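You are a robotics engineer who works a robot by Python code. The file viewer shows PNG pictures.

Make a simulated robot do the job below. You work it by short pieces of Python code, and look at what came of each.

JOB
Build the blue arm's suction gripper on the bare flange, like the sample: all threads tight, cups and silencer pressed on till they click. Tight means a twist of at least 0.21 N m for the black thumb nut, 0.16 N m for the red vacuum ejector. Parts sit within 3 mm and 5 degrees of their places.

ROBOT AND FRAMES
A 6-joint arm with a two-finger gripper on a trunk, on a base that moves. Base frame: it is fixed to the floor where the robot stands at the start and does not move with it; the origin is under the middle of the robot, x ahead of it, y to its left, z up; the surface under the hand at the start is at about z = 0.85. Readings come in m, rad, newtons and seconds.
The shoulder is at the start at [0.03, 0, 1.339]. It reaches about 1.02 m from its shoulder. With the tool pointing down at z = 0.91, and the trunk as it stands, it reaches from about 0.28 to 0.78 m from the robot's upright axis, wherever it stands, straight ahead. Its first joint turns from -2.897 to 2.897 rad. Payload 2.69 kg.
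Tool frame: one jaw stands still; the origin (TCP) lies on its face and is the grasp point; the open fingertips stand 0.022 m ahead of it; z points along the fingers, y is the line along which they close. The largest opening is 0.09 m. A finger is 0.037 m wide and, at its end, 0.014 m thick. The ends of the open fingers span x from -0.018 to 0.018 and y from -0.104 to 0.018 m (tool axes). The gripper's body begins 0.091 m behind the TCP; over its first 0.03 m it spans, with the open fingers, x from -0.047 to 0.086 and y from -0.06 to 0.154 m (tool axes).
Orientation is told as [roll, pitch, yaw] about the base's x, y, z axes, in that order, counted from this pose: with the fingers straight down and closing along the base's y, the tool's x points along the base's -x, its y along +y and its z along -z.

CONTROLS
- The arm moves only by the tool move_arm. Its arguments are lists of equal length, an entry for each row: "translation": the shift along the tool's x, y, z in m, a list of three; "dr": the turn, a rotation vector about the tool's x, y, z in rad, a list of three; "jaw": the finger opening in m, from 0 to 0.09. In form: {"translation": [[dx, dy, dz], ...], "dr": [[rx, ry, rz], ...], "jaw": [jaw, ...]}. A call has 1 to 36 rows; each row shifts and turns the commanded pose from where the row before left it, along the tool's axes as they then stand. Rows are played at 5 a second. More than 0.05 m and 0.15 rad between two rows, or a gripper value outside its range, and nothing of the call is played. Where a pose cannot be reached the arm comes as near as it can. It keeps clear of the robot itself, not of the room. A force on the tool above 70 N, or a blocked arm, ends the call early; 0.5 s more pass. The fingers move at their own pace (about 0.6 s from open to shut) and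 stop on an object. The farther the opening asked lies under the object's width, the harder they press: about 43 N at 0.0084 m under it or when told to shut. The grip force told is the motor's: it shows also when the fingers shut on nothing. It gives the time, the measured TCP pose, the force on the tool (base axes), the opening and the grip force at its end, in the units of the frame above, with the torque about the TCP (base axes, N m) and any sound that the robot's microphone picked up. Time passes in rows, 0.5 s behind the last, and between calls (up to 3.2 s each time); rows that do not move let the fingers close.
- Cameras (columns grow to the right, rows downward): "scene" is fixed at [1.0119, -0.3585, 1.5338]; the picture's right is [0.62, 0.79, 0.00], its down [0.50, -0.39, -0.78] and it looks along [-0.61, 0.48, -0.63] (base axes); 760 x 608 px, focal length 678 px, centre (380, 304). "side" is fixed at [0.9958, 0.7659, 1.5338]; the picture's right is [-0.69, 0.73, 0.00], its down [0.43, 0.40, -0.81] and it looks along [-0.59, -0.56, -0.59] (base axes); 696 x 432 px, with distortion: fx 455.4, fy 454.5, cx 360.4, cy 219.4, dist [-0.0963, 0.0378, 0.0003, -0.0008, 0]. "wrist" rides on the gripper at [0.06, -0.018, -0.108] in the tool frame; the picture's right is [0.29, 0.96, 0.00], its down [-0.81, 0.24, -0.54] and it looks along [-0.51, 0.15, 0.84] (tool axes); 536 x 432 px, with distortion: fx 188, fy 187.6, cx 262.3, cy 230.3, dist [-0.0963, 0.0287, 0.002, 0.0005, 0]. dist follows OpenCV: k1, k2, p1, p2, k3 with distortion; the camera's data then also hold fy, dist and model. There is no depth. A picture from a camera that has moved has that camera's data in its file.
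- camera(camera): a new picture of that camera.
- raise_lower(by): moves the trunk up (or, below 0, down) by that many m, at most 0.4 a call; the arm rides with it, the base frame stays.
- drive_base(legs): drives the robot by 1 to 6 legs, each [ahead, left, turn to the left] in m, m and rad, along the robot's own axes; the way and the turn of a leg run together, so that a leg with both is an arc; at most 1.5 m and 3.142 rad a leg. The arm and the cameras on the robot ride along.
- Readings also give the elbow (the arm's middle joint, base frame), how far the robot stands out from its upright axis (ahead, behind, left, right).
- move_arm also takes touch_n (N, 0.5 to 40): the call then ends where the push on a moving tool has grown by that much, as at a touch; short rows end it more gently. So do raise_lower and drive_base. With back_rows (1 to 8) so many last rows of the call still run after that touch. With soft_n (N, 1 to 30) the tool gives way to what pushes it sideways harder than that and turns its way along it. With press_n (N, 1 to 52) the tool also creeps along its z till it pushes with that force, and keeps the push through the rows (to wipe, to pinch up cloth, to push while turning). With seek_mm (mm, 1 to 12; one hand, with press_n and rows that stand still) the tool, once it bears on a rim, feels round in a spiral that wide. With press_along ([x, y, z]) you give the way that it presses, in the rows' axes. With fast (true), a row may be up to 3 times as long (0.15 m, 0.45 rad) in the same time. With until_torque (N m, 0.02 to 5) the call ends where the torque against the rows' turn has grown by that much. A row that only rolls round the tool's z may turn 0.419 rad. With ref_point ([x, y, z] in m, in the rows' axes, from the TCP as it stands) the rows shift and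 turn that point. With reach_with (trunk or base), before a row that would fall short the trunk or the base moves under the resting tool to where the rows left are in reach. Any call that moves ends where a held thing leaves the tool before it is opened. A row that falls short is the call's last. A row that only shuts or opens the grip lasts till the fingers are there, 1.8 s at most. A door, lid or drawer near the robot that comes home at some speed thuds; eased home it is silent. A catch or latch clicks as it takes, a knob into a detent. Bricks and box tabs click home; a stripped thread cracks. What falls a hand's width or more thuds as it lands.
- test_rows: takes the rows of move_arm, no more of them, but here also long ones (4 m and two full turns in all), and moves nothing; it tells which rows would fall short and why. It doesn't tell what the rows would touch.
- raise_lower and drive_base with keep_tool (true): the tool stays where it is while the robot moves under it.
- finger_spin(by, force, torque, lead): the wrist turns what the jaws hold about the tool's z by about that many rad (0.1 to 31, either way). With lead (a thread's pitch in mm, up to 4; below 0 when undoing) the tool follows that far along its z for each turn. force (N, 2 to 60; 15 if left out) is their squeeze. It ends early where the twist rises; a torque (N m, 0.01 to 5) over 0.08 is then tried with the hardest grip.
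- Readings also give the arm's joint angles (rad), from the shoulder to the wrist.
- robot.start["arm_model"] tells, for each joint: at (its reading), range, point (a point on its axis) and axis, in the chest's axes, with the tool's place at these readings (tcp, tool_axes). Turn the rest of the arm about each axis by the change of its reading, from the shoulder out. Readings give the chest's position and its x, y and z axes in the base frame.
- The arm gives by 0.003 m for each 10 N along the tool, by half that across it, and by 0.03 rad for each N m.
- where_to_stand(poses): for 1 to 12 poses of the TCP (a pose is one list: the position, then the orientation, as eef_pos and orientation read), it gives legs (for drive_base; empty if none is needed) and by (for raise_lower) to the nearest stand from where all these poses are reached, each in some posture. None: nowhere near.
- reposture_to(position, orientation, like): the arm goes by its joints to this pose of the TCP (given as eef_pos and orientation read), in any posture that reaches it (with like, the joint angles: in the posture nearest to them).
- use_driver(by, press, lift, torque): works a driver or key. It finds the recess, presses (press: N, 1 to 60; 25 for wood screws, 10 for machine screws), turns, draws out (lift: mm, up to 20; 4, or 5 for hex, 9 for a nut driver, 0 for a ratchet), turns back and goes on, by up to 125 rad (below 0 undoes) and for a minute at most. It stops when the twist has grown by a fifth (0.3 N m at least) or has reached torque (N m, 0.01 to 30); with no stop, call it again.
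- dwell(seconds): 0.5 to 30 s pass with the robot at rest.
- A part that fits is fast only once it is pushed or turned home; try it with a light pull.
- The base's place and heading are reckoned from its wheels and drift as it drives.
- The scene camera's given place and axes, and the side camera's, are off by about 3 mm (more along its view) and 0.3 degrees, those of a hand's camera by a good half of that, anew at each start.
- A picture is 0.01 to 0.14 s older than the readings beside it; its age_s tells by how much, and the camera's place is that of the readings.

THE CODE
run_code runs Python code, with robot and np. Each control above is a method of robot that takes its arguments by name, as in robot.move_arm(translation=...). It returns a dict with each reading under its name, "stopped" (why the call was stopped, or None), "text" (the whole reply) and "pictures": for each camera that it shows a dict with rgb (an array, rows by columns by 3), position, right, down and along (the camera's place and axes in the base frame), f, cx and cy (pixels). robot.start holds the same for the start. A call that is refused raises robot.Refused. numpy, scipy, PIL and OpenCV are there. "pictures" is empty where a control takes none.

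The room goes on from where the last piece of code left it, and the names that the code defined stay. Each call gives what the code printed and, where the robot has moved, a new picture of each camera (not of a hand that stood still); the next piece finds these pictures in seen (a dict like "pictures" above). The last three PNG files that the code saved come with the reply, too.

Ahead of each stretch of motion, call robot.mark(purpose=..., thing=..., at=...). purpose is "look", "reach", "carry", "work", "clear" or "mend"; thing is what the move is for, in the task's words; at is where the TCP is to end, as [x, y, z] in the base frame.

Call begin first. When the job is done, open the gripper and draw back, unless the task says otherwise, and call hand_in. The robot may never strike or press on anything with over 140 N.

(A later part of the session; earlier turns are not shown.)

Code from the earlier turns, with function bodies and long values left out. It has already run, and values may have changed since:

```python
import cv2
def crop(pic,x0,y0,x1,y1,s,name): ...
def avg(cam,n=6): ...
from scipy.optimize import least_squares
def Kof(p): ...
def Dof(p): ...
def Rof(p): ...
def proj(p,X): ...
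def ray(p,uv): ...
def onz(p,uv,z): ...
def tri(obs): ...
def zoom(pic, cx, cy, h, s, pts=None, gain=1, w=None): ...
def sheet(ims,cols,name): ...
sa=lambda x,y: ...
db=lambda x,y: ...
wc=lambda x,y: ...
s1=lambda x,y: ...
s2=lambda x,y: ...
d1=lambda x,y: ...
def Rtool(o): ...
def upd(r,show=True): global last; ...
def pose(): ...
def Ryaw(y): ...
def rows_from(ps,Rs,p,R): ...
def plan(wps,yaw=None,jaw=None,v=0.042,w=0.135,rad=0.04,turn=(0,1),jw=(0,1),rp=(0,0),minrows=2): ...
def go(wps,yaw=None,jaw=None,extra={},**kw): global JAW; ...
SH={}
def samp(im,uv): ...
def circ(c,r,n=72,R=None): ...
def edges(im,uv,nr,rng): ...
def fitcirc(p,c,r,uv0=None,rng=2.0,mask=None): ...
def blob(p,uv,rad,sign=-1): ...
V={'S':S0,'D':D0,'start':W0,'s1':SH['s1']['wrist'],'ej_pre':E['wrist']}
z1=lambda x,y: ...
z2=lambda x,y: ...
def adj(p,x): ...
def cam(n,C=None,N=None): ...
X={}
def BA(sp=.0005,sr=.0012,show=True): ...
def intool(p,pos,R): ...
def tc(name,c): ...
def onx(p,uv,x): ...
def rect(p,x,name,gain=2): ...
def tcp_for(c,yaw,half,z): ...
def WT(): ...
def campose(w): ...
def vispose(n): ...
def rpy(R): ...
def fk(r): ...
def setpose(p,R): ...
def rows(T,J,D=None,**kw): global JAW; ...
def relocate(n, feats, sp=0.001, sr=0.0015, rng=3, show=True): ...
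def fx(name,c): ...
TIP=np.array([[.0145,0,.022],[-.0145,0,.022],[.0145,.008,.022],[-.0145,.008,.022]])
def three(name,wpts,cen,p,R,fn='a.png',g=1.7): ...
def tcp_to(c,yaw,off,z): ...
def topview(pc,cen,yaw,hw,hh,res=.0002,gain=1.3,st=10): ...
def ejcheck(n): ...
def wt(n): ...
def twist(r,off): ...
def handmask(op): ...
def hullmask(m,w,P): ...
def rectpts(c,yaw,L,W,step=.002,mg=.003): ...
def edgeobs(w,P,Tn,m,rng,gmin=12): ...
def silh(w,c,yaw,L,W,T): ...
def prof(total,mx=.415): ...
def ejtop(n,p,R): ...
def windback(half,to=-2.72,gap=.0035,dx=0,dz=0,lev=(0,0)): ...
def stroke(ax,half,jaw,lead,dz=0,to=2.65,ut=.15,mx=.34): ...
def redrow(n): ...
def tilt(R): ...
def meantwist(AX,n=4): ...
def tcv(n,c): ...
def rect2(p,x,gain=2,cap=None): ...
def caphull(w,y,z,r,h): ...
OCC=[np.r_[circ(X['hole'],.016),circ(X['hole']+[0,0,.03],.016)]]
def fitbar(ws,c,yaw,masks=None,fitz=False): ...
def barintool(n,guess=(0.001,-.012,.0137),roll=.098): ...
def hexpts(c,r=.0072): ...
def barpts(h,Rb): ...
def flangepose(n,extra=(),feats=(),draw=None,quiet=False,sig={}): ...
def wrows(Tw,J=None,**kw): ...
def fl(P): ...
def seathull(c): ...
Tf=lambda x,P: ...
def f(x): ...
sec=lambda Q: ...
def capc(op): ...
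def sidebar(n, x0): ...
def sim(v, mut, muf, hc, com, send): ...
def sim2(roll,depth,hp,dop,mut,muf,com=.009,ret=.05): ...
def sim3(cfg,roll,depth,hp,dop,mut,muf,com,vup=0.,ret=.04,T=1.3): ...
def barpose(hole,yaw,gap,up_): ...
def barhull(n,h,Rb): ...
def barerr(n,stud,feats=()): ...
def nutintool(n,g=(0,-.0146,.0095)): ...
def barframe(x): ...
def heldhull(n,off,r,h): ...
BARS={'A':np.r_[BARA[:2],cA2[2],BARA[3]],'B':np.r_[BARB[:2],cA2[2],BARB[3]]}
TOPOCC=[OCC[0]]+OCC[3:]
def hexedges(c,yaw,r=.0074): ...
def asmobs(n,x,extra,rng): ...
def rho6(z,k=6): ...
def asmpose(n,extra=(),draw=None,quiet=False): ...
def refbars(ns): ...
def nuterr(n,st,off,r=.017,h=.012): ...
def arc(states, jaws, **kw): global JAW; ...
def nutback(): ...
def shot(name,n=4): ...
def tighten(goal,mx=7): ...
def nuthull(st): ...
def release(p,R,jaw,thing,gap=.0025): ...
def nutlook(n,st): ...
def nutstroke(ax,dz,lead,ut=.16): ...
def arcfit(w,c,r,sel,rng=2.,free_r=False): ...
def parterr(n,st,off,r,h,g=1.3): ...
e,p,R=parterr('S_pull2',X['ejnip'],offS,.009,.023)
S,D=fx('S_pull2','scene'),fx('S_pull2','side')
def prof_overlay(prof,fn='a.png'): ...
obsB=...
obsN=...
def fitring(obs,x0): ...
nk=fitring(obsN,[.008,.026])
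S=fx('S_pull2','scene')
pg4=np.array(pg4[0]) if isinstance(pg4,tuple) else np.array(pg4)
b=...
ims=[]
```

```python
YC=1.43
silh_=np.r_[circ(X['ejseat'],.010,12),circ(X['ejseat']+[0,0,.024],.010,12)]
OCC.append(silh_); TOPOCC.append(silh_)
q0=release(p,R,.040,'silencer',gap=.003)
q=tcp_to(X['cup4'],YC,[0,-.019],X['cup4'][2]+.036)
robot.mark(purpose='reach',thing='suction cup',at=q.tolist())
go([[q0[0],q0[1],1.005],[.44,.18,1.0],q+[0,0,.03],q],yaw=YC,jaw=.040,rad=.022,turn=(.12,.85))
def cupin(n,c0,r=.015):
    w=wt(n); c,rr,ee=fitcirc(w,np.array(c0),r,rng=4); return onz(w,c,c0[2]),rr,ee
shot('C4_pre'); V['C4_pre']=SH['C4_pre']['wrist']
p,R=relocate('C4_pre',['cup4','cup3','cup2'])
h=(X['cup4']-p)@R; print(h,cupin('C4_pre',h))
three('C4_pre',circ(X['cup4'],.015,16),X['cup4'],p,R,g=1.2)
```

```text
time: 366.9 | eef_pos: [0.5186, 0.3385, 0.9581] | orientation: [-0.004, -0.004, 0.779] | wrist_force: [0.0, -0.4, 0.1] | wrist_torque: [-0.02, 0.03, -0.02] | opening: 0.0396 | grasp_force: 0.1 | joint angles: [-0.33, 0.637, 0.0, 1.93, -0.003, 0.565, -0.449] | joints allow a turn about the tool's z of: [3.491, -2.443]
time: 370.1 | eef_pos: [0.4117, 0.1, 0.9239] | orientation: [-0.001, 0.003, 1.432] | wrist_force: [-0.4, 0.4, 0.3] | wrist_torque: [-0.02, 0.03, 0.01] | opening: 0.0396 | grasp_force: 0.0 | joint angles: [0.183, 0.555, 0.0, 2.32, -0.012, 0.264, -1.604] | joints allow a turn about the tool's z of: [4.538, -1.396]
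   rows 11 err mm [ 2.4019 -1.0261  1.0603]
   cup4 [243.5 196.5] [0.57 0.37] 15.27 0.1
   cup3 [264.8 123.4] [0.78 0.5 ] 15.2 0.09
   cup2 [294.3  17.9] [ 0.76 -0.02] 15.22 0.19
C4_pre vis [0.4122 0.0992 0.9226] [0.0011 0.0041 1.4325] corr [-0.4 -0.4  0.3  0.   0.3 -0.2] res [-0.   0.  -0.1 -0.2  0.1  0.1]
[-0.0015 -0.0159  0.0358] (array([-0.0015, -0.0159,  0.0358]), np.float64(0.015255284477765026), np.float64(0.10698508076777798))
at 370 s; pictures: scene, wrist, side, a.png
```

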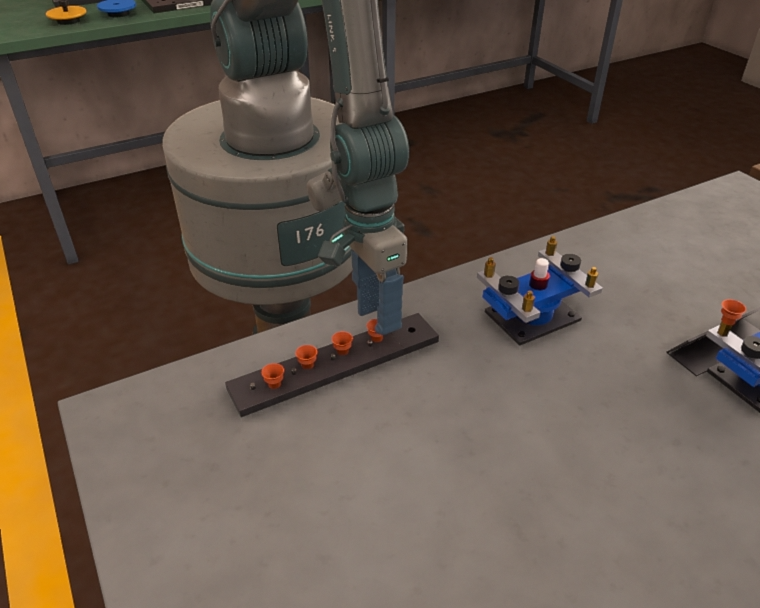

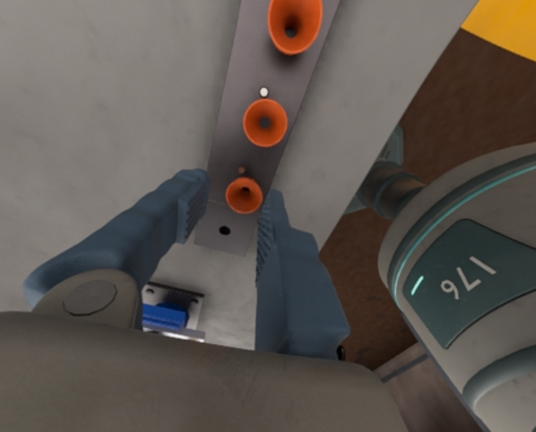

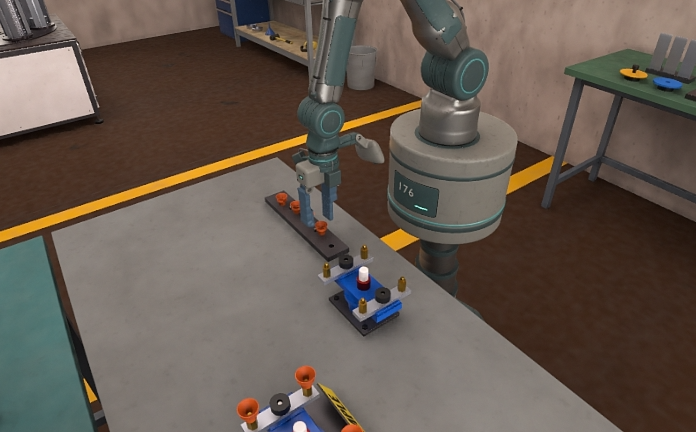

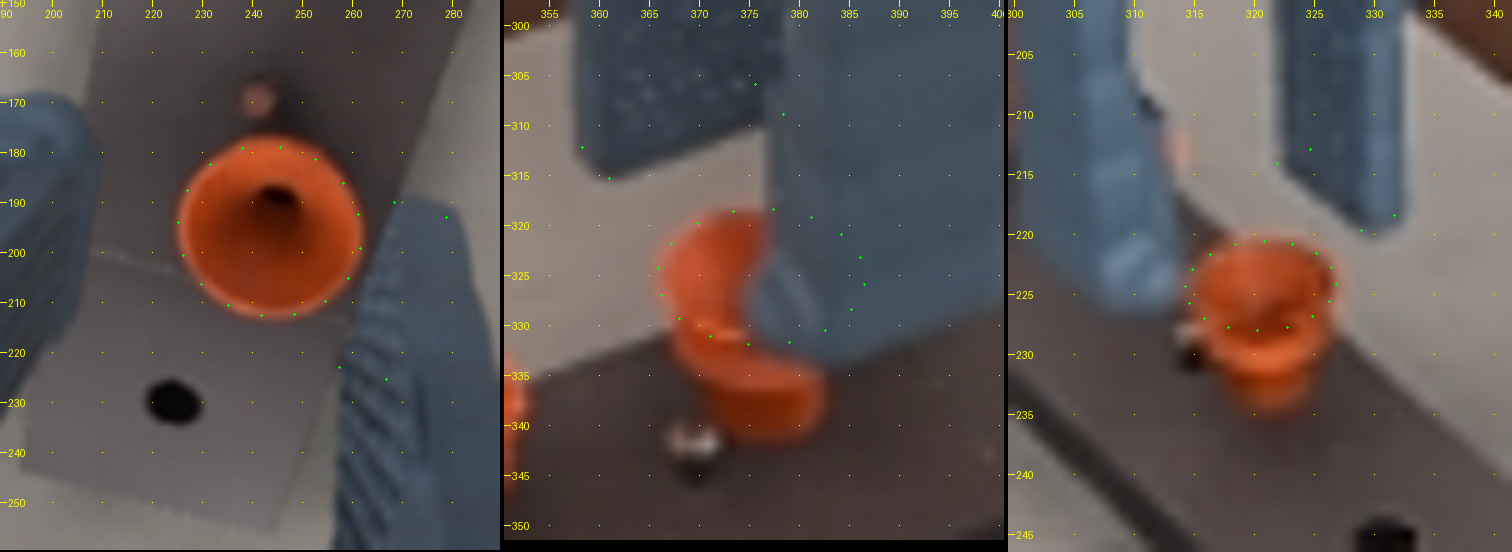

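```python
def cupdown(k,n,zt=.005,gap=.0028):
    global p,R,h
    setpose(p,R); c=p+R@h
    q=c-Ryaw(YC)@np.array([0,-.015-gap,zt])
    robot.mark(purpose='reach',thing='suction cup',at=q.tolist())
    go([q+[0,0,.024],q],yaw=YC,v=.014,rad=.004)
    shot(n); V[n]=SH[n]['wrist']
    j=int(k[-1]); p,R=relocate(n,[k]+(['cup%d'%(j-1)] if j>1 else []),show=False)
    h=(X[k]-p)@R; print('cup in tool',h,cupin(n,h))
    three(n,circ(X[k],.015,16),X[k],p,R,g=1.2)
cupdown('cup4','C4_at')
```

```text
time: 371.4 | eef_pos: [0.4093, 0.1025, 0.8923] | orientation: [-0.003, -0.005, 1.432] | wrist_force: [-0.1, -0.4, 0.6] | wrist_torque: [-0.01, 0.01, -0.01] | opening: 0.0396 | grasp_force: 0.1 | joint angles: [0.187, 0.634, 0.0, 2.321, 0.028, 0.182, -1.646] | joints allow a turn about the tool's z of: [4.712, -1.396]
   rows 5 err mm [-1.1862  1.6423  0.4603]
C4_at vis [0.4102 0.101  0.8929] [-0.0052 -0.0035  1.4325] corr [-0.2  0.  -0.8 -0.   0.   0.1] res [ 0.   0.1 -0.  -0.1]
cup in tool [ 0.0002 -0.0181  0.0061] (array([ 0.0002, -0.0181,  0.0061]), np.float64(0.015192900802076293), np.float64(0.09446075921846711))
at 371 s; pictures: scene, wrist, side, a.png
```

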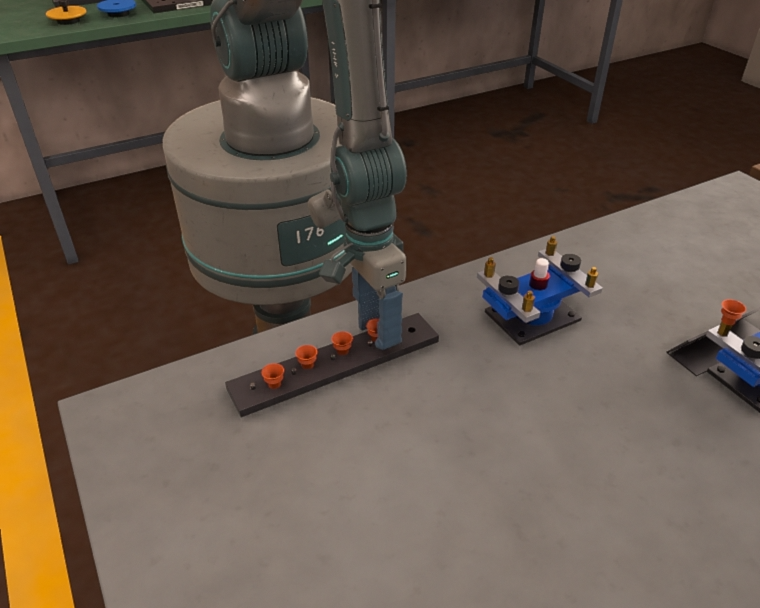

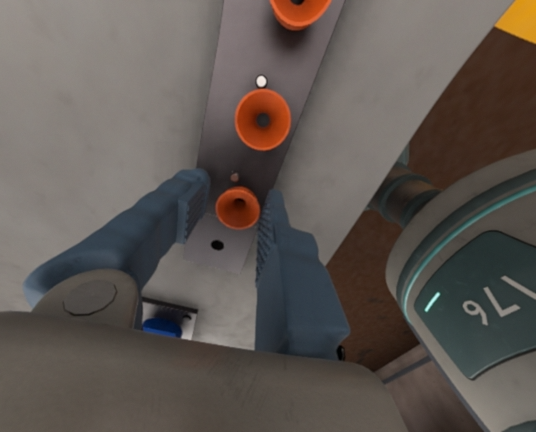

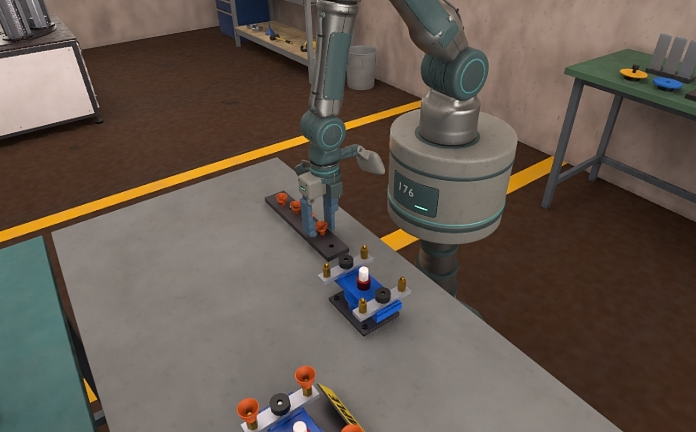

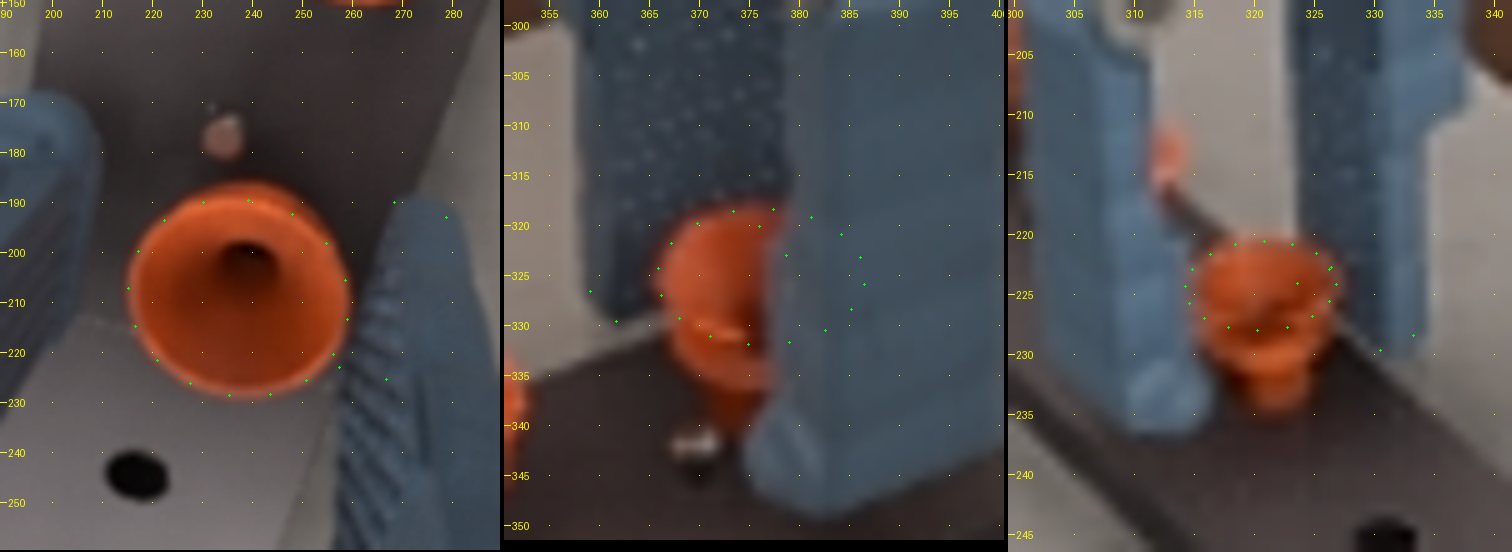

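```python
d=np.array([0,-.0025,.0005])
robot.mark(purpose='reach',thing='suction cup',at=(p+R@d).tolist())
rows([d,[0,0,0],[0,0,0],[0,0,0]],[.040,.036,.032,.026])
shot('C4_g'); V['C4_g']=SH['C4_g']['wrist']
p,R=relocate('C4_g',['cup3'])
h=(X['cup4']-p)@R; print(h,cupin('C4_g',h))
three('C4_g',circ(X['cup4'],.015,16),X['cup4'],p,R,g=1.2)
```

```text
time: 372.8 | eef_pos: [0.413, 0.1015, 0.8916] | orientation: [-0.005, -0.003, 1.432] | wrist_force: [0.9, 0.0, -0.4] | mean force: [0.0, -0.11, 0.02] | wrist_torque: [0.0, 0.0, -0.02] | opening: 0.0266 | grasp_force: 4.7 | joint angles: [0.185, 0.637, 0.0, 2.311, 0.016, 0.185, -1.634] | joints allow a turn about the tool's z of: [4.712, -1.396]
   cup3 [266.1 122.8] [-1.54 -1.24] 15.05 0.09
C4_g vis [0.4125 0.1004 0.891 ] [-0.0067 -0.003   1.4309] corr [ 0.8  0.5  0.3  0.1 -0.2 -0.1] res [0. 0.]
[-0.0001 -0.0157  0.0043] (array([ 0.0016, -0.0149,  0.0043]), np.float64(0.014518377448620827), np.float64(0.21623313106395264))
at 373 s; pictures: scene, wrist, side, a.png
```

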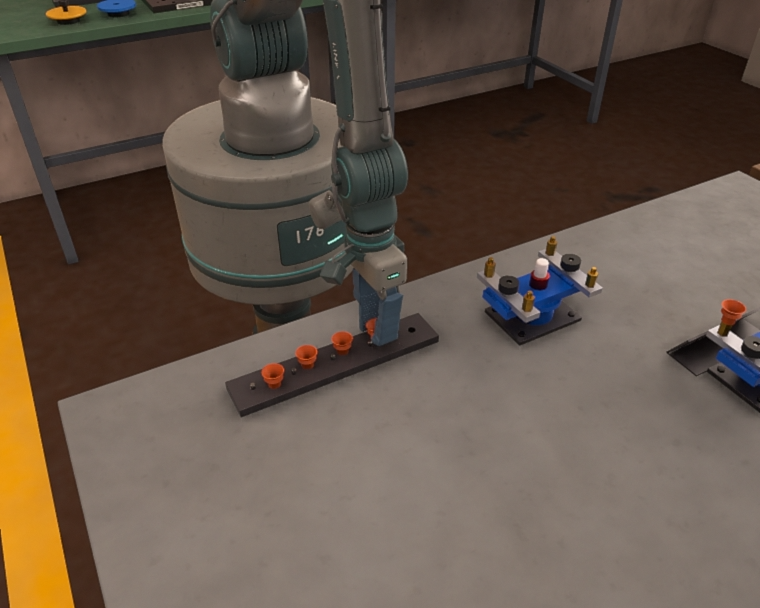

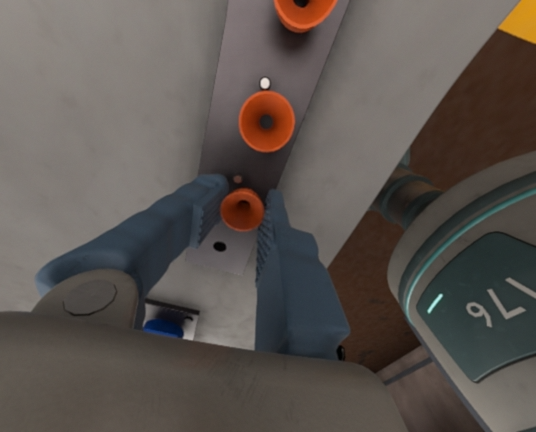

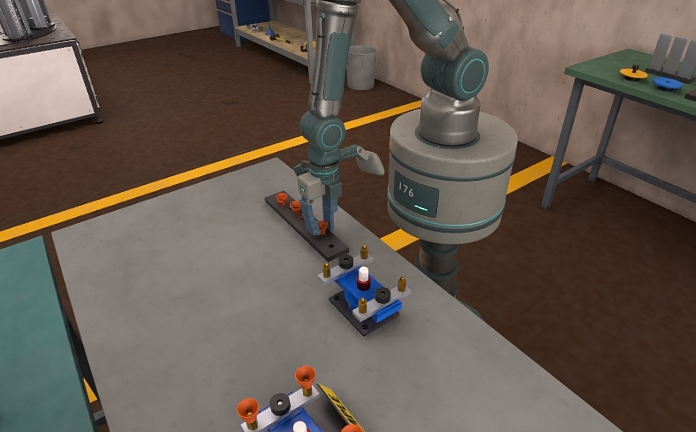

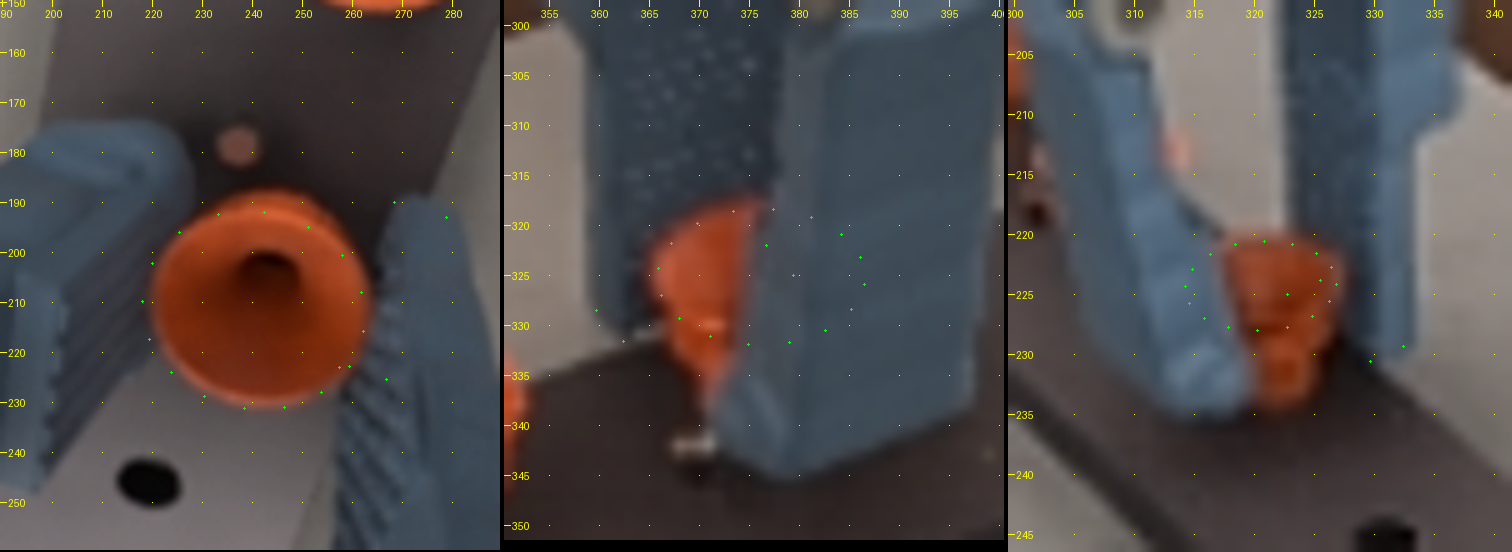

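```python
from scipy.spatial.transform import Rotation as Rot
from matplotlib.path import Path as _P
```

```text
Traceback (most recent call last):
  File "code101", line 2, in <module>
    from matplotlib.path import Path as _P
ModuleNotFoundError: No module named 'matplotlib'
at 373 s; pictures: none, as the robot has not moved
```

```python
from scipy.spatial.transform import Rotation as Rot
PROF={'rim':[.0152,0.],'bel':[.0127,.0115],'neck':[.0083,.0255],'bore':[.0052,.0105]}
def cupring(x,k,n=72,prof=None):
    r,d=(prof or PROF)[k]; Rc=Rot.from_rotvec([x[3],x[4],0]).as_matrix()
    return circ(np.array(x[:3])+Rc@[0,0,d],r,n,Rc)
def cupobs(w,x,rng):
    im=w['rgb'].astype(float); U={k:proj(w,cupring(x,k)) for k in PROF}; ob={}
    for k,uv in U.items():
        t=np.roll(uv,-1,0)-np.roll(uv,1,0); nr=np.c_[t[:,1],-t[:,0]]; nr/=np.linalg.norm(nr,axis=1)[:,None]
        if ((uv-uv.mean(0))*nr).sum()<0: nr=-nr
        if k=='bore':
            dv=U['neck'].mean(0)-U['rim'].mean(0); dv/=np.linalg.norm(dv); m=nr@dv>.35
        else:
            m=np.ones(len(uv),bool)
            for k2 in ('rim','bel','neck'):
                if k2!=k:
                    dd=np.array([cv2.pointPolygonTest(U[k2].astype(np.float32),(float(a),float(b)),True) for a,b in uv]); m&=dd<-.3
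        if not m.any(): continue
        d,g=edges(im,uv,nr,rng); m&=g>10
        ob[k]=(m,(uv+nr*d[:,None])[m],nr[m])
    return ob
def cupres(w,x,ob,prof=None): return np.concatenate([((proj(w,cupring(x,k,prof=prof)[m])-q)*nr).sum(1) for k,(m,q,nr) in ob.items() if m.any()])
def cupfit(n,x0,sz=.002,draw=None,quiet=False):
    w=wt(n); x=np.array(x0,float); z0=x[2]
    for rng in (3,2,1.2,1.):
        ob=cupobs(w,x,rng)
        s=least_squares(lambda x:np.r_[cupres(w,x,ob)/.4,(x[2]-z0)/sz,x[3:]/.2],x,x_scale=[1e-3]*3+[.03]*2,loss='soft_l1'); x=s.x
    bot=cupring(x,'neck').mean(0)
    if not quiet: print(n,'cup',np.round(x[:3]*1e3,1),'tilt',np.round(x[3:],3),'bottom',np.round(bot*1e3,1),'n',{k:int(o[0].sum()) for k,o in ob.items()},'med',round(np.median(abs(s.fun))*.4,2))
    if draw is not None:
        pts=np.concatenate([proj(w,cupring(x,k)[o[0]]) for k,o in ob.items() if o[0].any()]); u=proj(w,x[:3])[0]
        draw.append(zoom(w,u[0],u[1]-3,30,8,pts,1.3))
    return x,bot,ob
# calibrate on upright cups
cal=[]
for n,k in (('C4_at','cup4'),('C4_pre','cup4'),('S_at','cup4'),('S_pre','cup4')):
    pp,RR=vispose(n); a=np.array([0,0,-1.])@RR; x=np.r_[(X[k]-pp)@RR,-a[1],a[0]]; cal.append((n,x))
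for it,rng in enumerate((2.5,1.5,1.)):
    obs=[cupobs(wt(n),x,rng) for n,x in cal]
    def mk(y): return {'rim':[y[0],0],'bel':list(y[1:3]),'neck':[y[3],y[4]],'bore':list(y[5:7])}
    y0=np.r_[PROF['rim'][0],PROF['bel'],PROF['neck'],PROF['bore']]
    f=lambda y:np.r_[np.concatenate([cupres(wt(n),x+np.r_[y[7+2*i:9+2*i],0,0,0],ob,mk(y)) for i,((n,x),ob) in enumerate(zip(cal,obs))])/.3,(y[4]-.0255)/.0005,(y[:7]-y0)/.003]
    s=least_squares(f,np.r_[y0,np.zeros(8)],x_scale=1e-3,loss='soft_l1'); PROF=mk(s.x); cal=[(n,x+np.r_[s.x[7+2*i:9+2*i],0,0,0]) for i,(n,x) in enumerate(cal)]
    print(np.round(s.x*1e3,2),np.median(abs(s.fun))*.3)
dr=[]
for n,x in cal[:2]: print(np.round(x,4)); cupfit(n,x,draw=dr)
xc,bot,_=cupfit('C4_g',[0,-.0148,.005,0,0],draw=dr); sheet(dr,3,'a.png')
```

```text
[15.14 12.8  11.83  8.19 25.45  5.21  8.81  0.15 -0.08  0.06 -0.01 -0.06
  0.01 -0.43  0.29] 0.13156853195969012
[15.15 12.99 11.47  8.35 25.19  5.44  8.54 -0.11  0.04 -0.08  0.01  0.01
 -0.   -0.01  0.02] 0.11409330372481113
[15.15 13.01 11.47  8.43 25.03  5.47  8.52 -0.03 -0.   -0.03 -0.01  0.01
  0.01  0.01  0.01] 0.10640386971963685
[ 0.0002 -0.0181  0.0061 -0.0052  0.0035]
C4_at cup [  0.4 -18.1   6. ] tilt [-0.007 -0.014] bottom [  0.1 -17.9  31. ] n {'rim': 54, 'bel': 13, 'bore': 28} med 0.09
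[-0.0016 -0.0159  0.0358  0.0011 -0.0041]
C4_pre cup [ -1.3 -15.9  35.4] tilt [ 0.004 -0.025] bottom [ -1.9 -16.   60.4] n {'rim': 56, 'bel': 18, 'bore': 28} med 0.1
C4_g cup [ -1.4 -14.9   9.4] tilt [-0.029 -0.003] bottom [ -1.4 -14.1  34.4] n {'rim': 51, 'bel': 12, 'neck': 9, 'bore': 28} med 0.38
at 373 s; pictures: a.png
```

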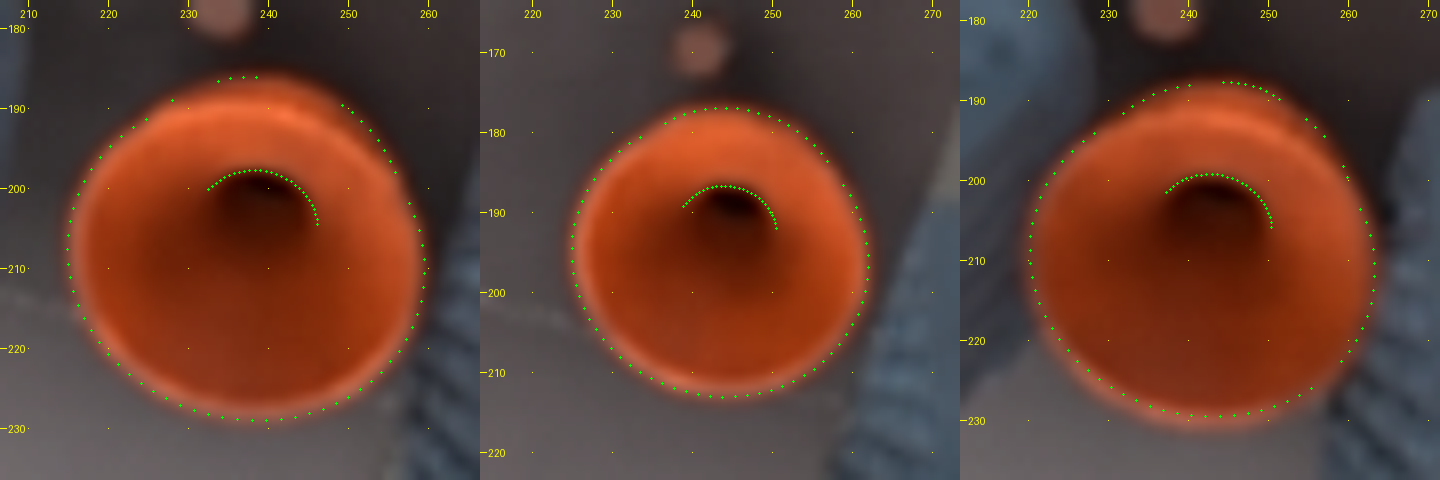

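```python
_cupobs=cupobs
def cupobs(w,x,rng):
    ob=_cupobs(w,x,rng)
    m,q,nr=ob['rim']; t=np.linspace(0,2*np.pi,72,endpoint=False); keep=abs(np.sin(t))<HELDLIM
    ob['rim']=(m&keep,q[keep[m]],nr[keep[m]]); return ob
HELDLIM=.85
dr=[]
for t0 in (0,.1):
    xc,bot,_=cupfit('C4_g',[0,-.0148,.0043,0,t0],sz=.0005,draw=dr)
sheet(dr,2,'a.png')
sheet([zoom(wt('C4_at'),237,207,32,11,None,1.6),zoom(wt('C4_g'),242,209,32,11,None,1.6)],2,'b.png')
```

```text
C4_g cup [ -2.5 -14.2  11.6] tilt [0.04  0.006] bottom [ -2.3 -15.2  36.6] n {'rim': 24, 'bel': 14, 'neck': 10, 'bore': 29} med 0.19
C4_g cup [ -2.2 -14.8  11.1] tilt [-0.034  0.006] bottom [ -2.1 -13.9  36.1] n {'rim': 25, 'bel': 14, 'neck': 11, 'bore': 29} med 0.25
at 373 s; pictures: a.png, b.png
```

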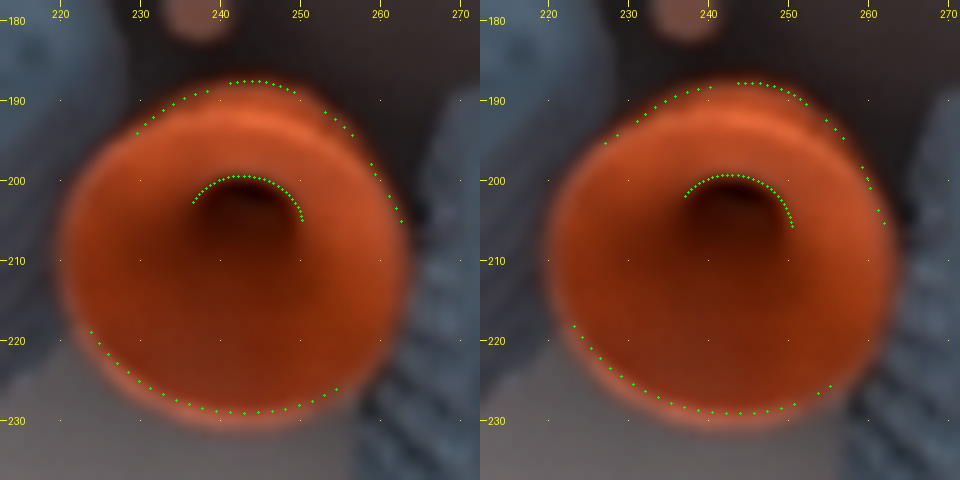

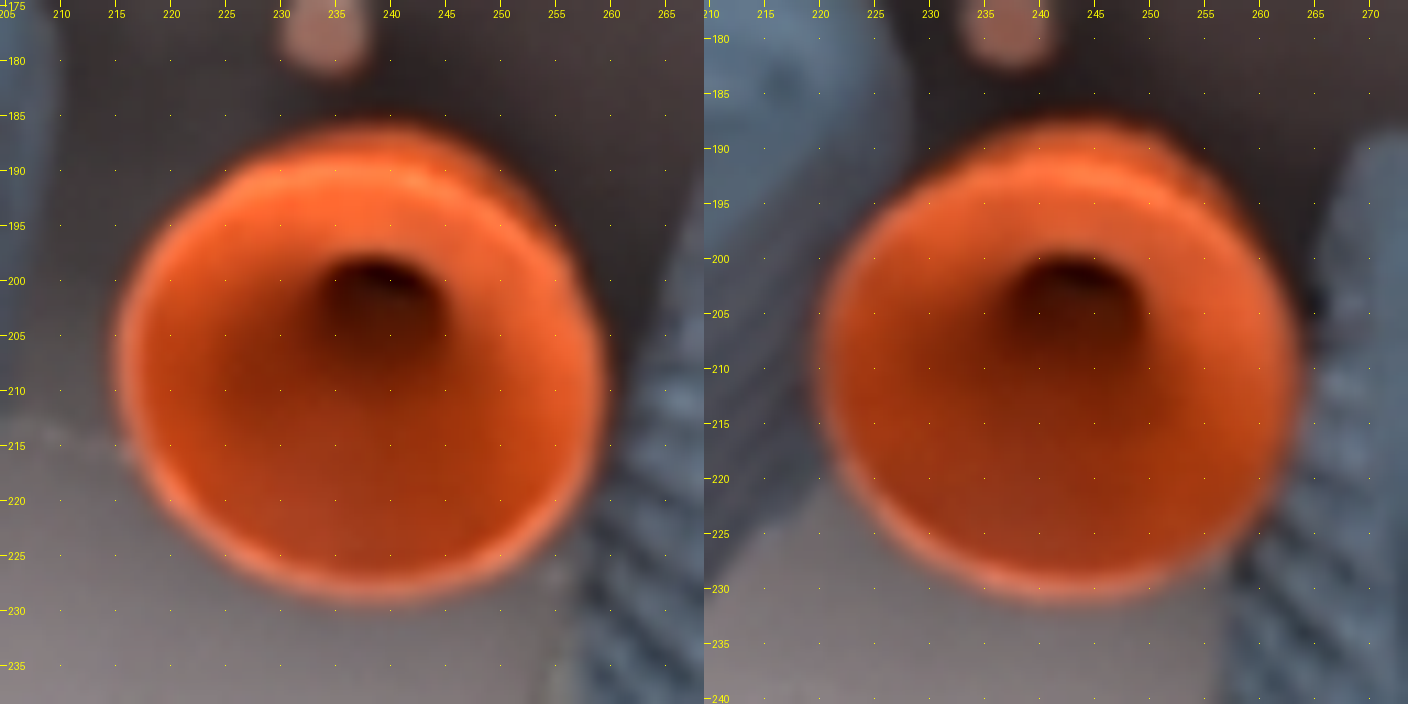

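```python
def redges(im,uv,nr,rng,sgn):
    s=np.arange(-rng-.6,rng+.61,.1); v=samp(im,uv[:,None]+nr[:,None]*s[None,:,None])[...,0]
    g=sgn*(v[:,12:]-v[:,:-12]); s=s[6:-6]; k=g.argmax(1); gm=g.max(1)
    wgt=np.clip(g-.6*gm[:,None],0,None)*(abs(s[None]-s[k][:,None])<1.2)+1e-9
    return (wgt*s).sum(1)/wgt.sum(1),gm*((k>0)&(k<len(s)-1))
def cupobs(w,x,rng):
    im=w['rgb'].astype(float); U={k:proj(w,cupring(x,k)) for k in PROF}; ob={}; rng=max(rng,1.8)
    for k,uv in U.items():
        t=np.roll(uv,-1,0)-np.roll(uv,1,0); nr=np.c_[t[:,1],-t[:,0]]; nr/=np.linalg.norm(nr,axis=1)[:,None]
        if ((uv-uv.mean(0))*nr).sum()<0: nr=-nr
        if k=='bore':
            dv=U['neck'].mean(0)-U['rim'].mean(0); dv/=np.linalg.norm(dv); m=nr@dv>.45
        else:
            m=np.ones(len(uv),bool)
            for k2 in ('rim','bel','neck'):
                if k2!=k and k2!='neck':
                    dd=np.array([cv2.pointPolygonTest(U[k2].astype(np.float32),(float(a),float(b)),True) for a,b in uv]); m&=dd<(-1.8 if k=='neck' else -.6)
        if not m.any(): continue
        d,g=redges(im,uv,nr,rng,1 if k=='bore' else -1); m&=g>8
        ob[k]=(m,(uv+nr*d[:,None])[m],nr[m])
    return ob
cal=[]
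for n,k in (('C4_at','cup4'),('C4_pre','cup4'),('S_at','cup4'),('S_pre','cup4')):
    pp,RR=vispose(n); a=np.array([0,0,-1.])@RR; x=np.r_[(X[k]-pp)@RR,-a[1],a[0]]; cal.append((n,x))
for it in range(3):
    obs=[cupobs(wt(n),x,2) for n,x in cal]
    y0=np.r_[PROF['rim'][0],PROF['bel'],PROF['neck'],PROF['bore']]
    f=lambda y:np.r_[np.concatenate([cupres(wt(n),x+np.r_[y[7+2*i:9+2*i],0,0,0],ob,mk(y))*(2 if i==0 else 1) for i,((n,x),ob) in enumerate(zip(cal,obs))])/.3,(y[4]-.0255)/.0005,(y[:7]-y0)/.003]
    s=least_squares(f,np.r_[y0,np.zeros(8)],x_scale=1e-3,loss='soft_l1'); PROF=mk(s.x); cal=[(n,x+np.r_[s.x[7+2*i:9+2*i],0,0,0]) for i,(n,x) in enumerate(cal)]
    print(np.round(s.x*1e3,2),np.median(abs(s.fun))*.3)
def cupfit(n,x0,sz=.001,draw=None,quiet=False):
    w=wt(n); x=np.array(x0,float); z0=x[2]
    def rho(z):
        t=1+z; o=np.array([2*(np.sqrt(t)-1),t**-.5,-.5*t**-1.5]); o[0,:3]=z[:3]; o[1,:3]=1; o[2,:3]=0; return o
    for rng in (3,2,1.2,1.):
        ob=cupobs(w,x,rng)
        s=least_squares(lambda x:np.r_[(x[2]-z0)/sz,x[3:]/.2,cupres(w,x,ob)/.6],x,x_scale=[1e-3]*3+[.03]*2,loss=rho); x=s.x
    bot=cupring(x,'neck').mean(0)
    if not quiet: print(n,'cup',np.round(x[:3]*1e3,1),'tilt',np.round(x[3:],3),'bottom',np.round(bot*1e3,1),'n',{k:int(o[0].sum()) for k,o in ob.items()},'med',round(np.median(abs(s.fun))*.6,2))
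    if draw is not None:
        pts=np.concatenate([proj(w,cupring(x,k)[o[0]]) for k,o in ob.items() if o[0].any()]); u=proj(w,x[:3])[0]
        draw.append(zoom(w,u[0],u[1]-3,30,8,pts,1.3))
    return x,bot,ob
dr=[]
for n,x in cal[:2]: print(np.round(x,4)); cupfit(n,x,draw=dr)
cupfit('C4_g',[0,-.0148,.0043,0,0],sz=.003)
xc,bot,_=cupfit('C4_g',[0,-.0148,.0043,0,0],sz=.0002,draw=dr); sheet(dr,3,'a.png')
```

```text
[15.2  13.02 11.56  8.55 25.37  5.42  8.8   0.01 -0.04 -0.09 -0.01 -0.01
  0.18 -0.4   0.46] 0.09986527240120244
[15.2  13.03 11.57  8.55 25.38  5.44  8.79 -0.    0.   -0.    0.    0.
  0.   -0.   -0.  ] 0.10453450608839256
[15.2  13.03 11.57  8.55 25.37  5.44  8.78 -0.    0.   -0.    0.   -0.
 -0.    0.   -0.  ] 0.10379369111945654
[ 0.0002 -0.0181  0.0061 -0.0052  0.0035]
C4_at cup [  0.2 -18.1   6.3] tilt [-0.011 -0.02 ] bottom [ -0.3 -17.8  31.6] n {'rim': 53, 'bel': 19, 'bore': 26} med 0.08
[-0.0016 -0.0159  0.0358  0.0011 -0.0041]
C4_pre cup [ -1.4 -15.9  35.6] tilt [-0.004 -0.025] bottom [ -2.1 -15.8  61. ] n {'rim': 54, 'bel': 15, 'bore': 26} med 0.08
C4_g cup [ -0.1 -14.9   5.7] tilt [-0.022 -0.013] bottom [ -0.4 -14.4  31. ] n {'rim': 53, 'bel': 21, 'bore': 25} med 0.19
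C4_g cup [  0.3 -14.9   4.5] tilt [-0.026  0.019] bottom [  0.7 -14.3  29.9] n {'rim': 53, 'bel': 23, 'bore': 25} med 0.15
at 373 s; pictures: a.png
```

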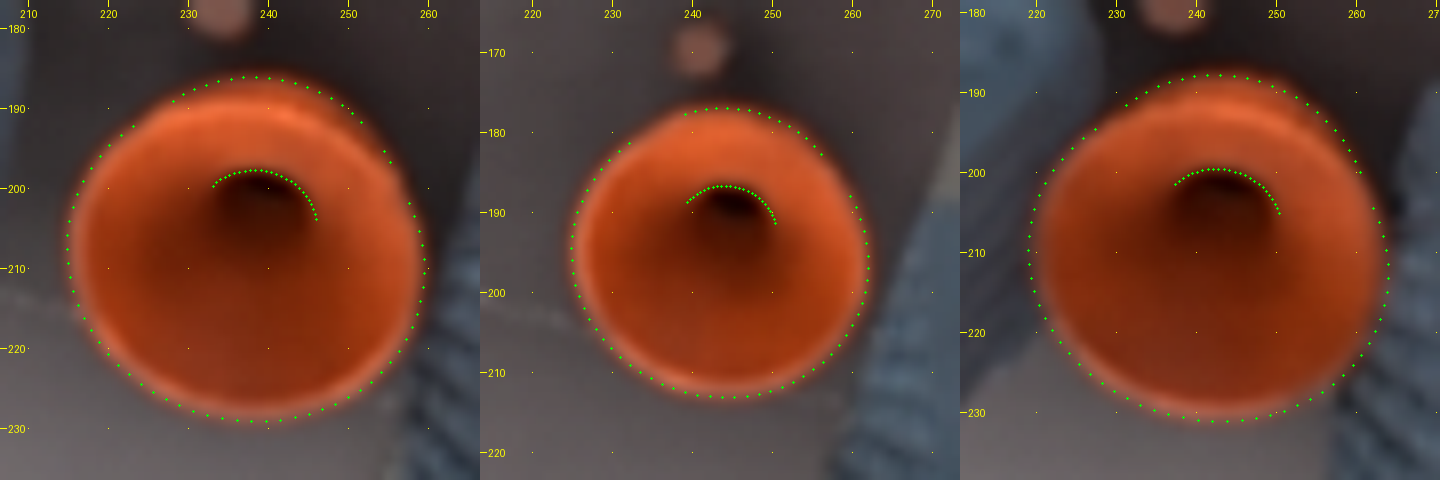

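```python
rows([[0,0,0]]*2,[.022,.016])
shot('C4_g2'); V['C4_g2']=SH['C4_g2']['wrist']
p,R=relocate('C4_g2',['cup3'])
dr=[]; cupfit('C4_g2',xc,sz=.003); xc2,bot,_=cupfit('C4_g2',[0,-.0148,.0043,0,0],sz=.0002,draw=dr); sheet(dr,1,'b.png')
three('C4_g2',circ(X['cup4'],.015,16),X['cup4'],p,R,g=1.2)
```

```text
time: 373.8 | eef_pos: [0.4128, 0.1011, 0.8914] | orientation: [-0.001, -0.003, 1.43] | wrist_force: [-0.6, 0.4, 0.5] | mean force: [-0.15, 0.31, 0.25] | wrist_torque: [-0.01, 0.0, -0.07] | opening: 0.0258 | grasp_force: 40.5 | joint angles: [0.187, 0.639, 0.0, 2.309, 0.017, 0.188, -1.635] | joints allow a turn about the tool's z of: [4.712, -1.396]
   cup3 [266.6 123.4] [-0.88  1.47] 15.22 0.09
C4_g2 vis [0.413  0.1002 0.8924] [-0.0031 -0.0018  1.4291] corr [ 0.4 -0.6 -0.4 -0.2 -0.1 -0.1] res [ 0. -0.]
C4_g2 cup [ -0.1 -14.3   5.9] tilt [-0.019 -0.027] bottom [ -0.7 -13.9  31.2] n {'rim': 52, 'bel': 21, 'bore': 26} med 0.21
C4_g2 cup [  0.4 -14.3   4.5] tilt [-0.01   0.004] bottom [  0.5 -14.1  29.9] n {'rim': 49, 'bel': 21, 'bore': 26} med 0.13
at 374 s; pictures: scene, wrist, side, b.png, a.png
```

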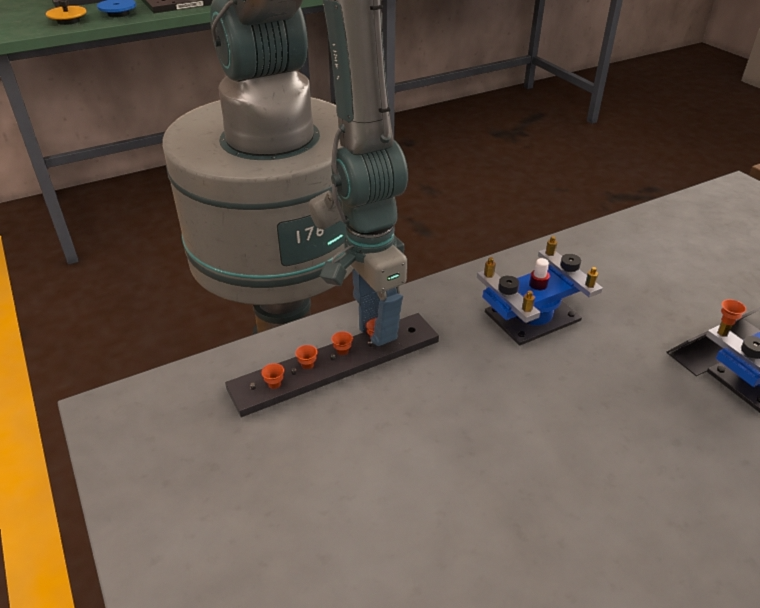

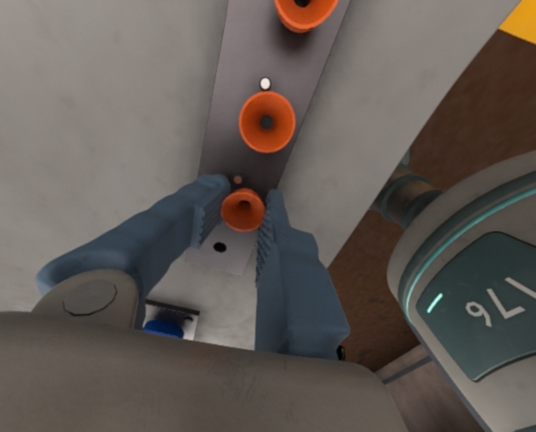

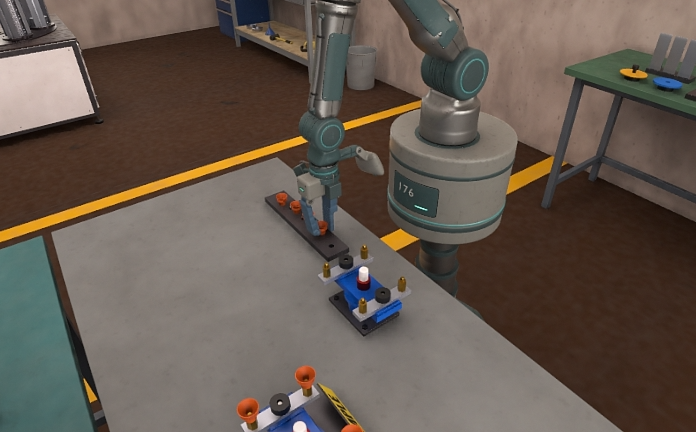

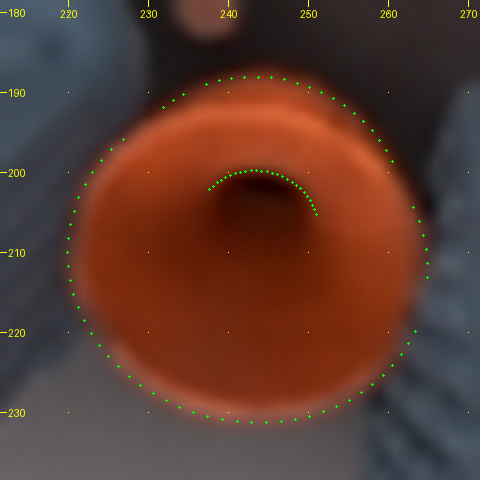

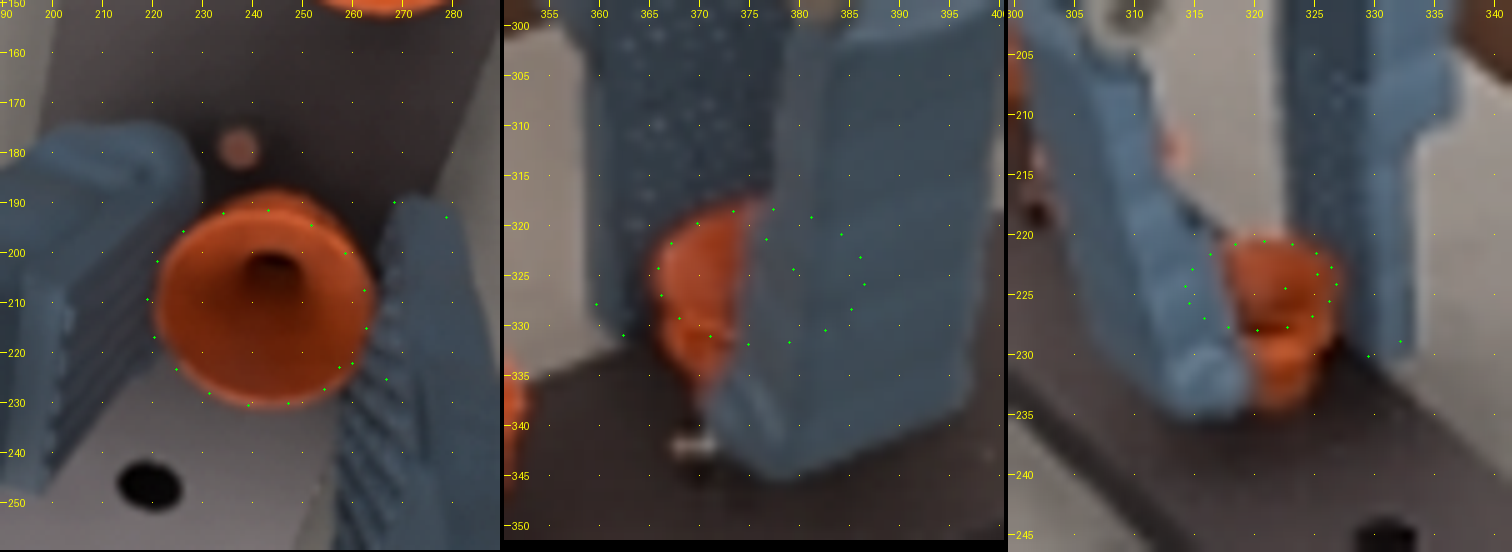

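```python
offC=np.array([.0002,-.0142,.0305])
def carrycup(k,n,zc=1.008):
    global e,p,R,xc,offC
    setpose(p,R)
    q=tcp_to(X[k],YC,offC,X[k][2]+offC[2]+.005)
    robot.mark(purpose='carry',thing='suction cup',at=q.tolist())
    dv=(q-p)[:2]; L=np.linalg.norm(dv); dv/=L
    m=p[:2]+dv*min(L-.06,(.21-p[1])/dv[1])
    go([[p[0],p[1],.94],[m[0],m[1],zc],[q[0],q[1],zc],q],yaw=YC,rad=.03)
    cupchk(k,n)
def cupchk(k,n,z=None,upd_=True):
    global e,p,R,xc,offC
    shot(n); dr=[]
    x,bot,_=cupfit(n,[xc[0],xc[1],ZC if z is None else z,xc[3],xc[4]],sz=.0002,draw=dr)
    p,R=asmpose(n,[heldhull(n,x[:3],.016,.012),heldhull(n,bot-[0,0,.014],.0095,.014)])
    if upd_: xc=x
    s=(X[k]-p)@R; e=s-offC; print('nipple in tool',s,'err',np.round(e*1e3,1),'tilt',tilt(R))
    three(n,np.r_[circ(p+R@offC,.0083,12),circ(X[k]-[0,0,.008],.0075,6),circ(X[k]-[0,0,.030],.0075,12),[X[k]]],X[k]+[0,0,.003],p,R,g=1.3)
ZC=.005; xc=xc2
carrycup('nipAf','C4_hov')
```

```text
time: 377.3 | eef_pos: [0.5661, 0.3833, 0.9837] | orientation: [-0.002, -0.001, 1.431] | wrist_force: [0.4, 0.3, -0.6] | wrist_torque: [0.01, -0.03, -0.01] | opening: 0.0258 | grasp_force: 40.2 | joint angles: [-0.377, 0.691, 0.0, 1.716, 0.002, 0.728, -1.056] | joints allow a turn about the tool's z of: [4.014, -1.92]
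   rows 12 err mm [-2.6838  1.7056 -1.3693]
C4_hov cup [  0.  -14.    5.1] tilt [ 0.008 -0.077] bottom [ -1.9 -14.2  30.4] n {'rim': 39, 'bel': 16, 'bore': 20} med 0.36
C4_hov pose [0.5662 0.3839 0.9848] [-0.0045 -0.0016  1.4302] corr [-0.6 -0.   0.3 -0.1 -0.3  0.4] n {'F': 79, 'A': 50, 'B': 61} med 0.09
nipple in tool [ 0.0022 -0.0169  0.0353] err [ 2.  -2.7  4.8] tilt [ 0.001  -0.0047]
at 377 s; pictures: scene, wrist, side, a.png
```

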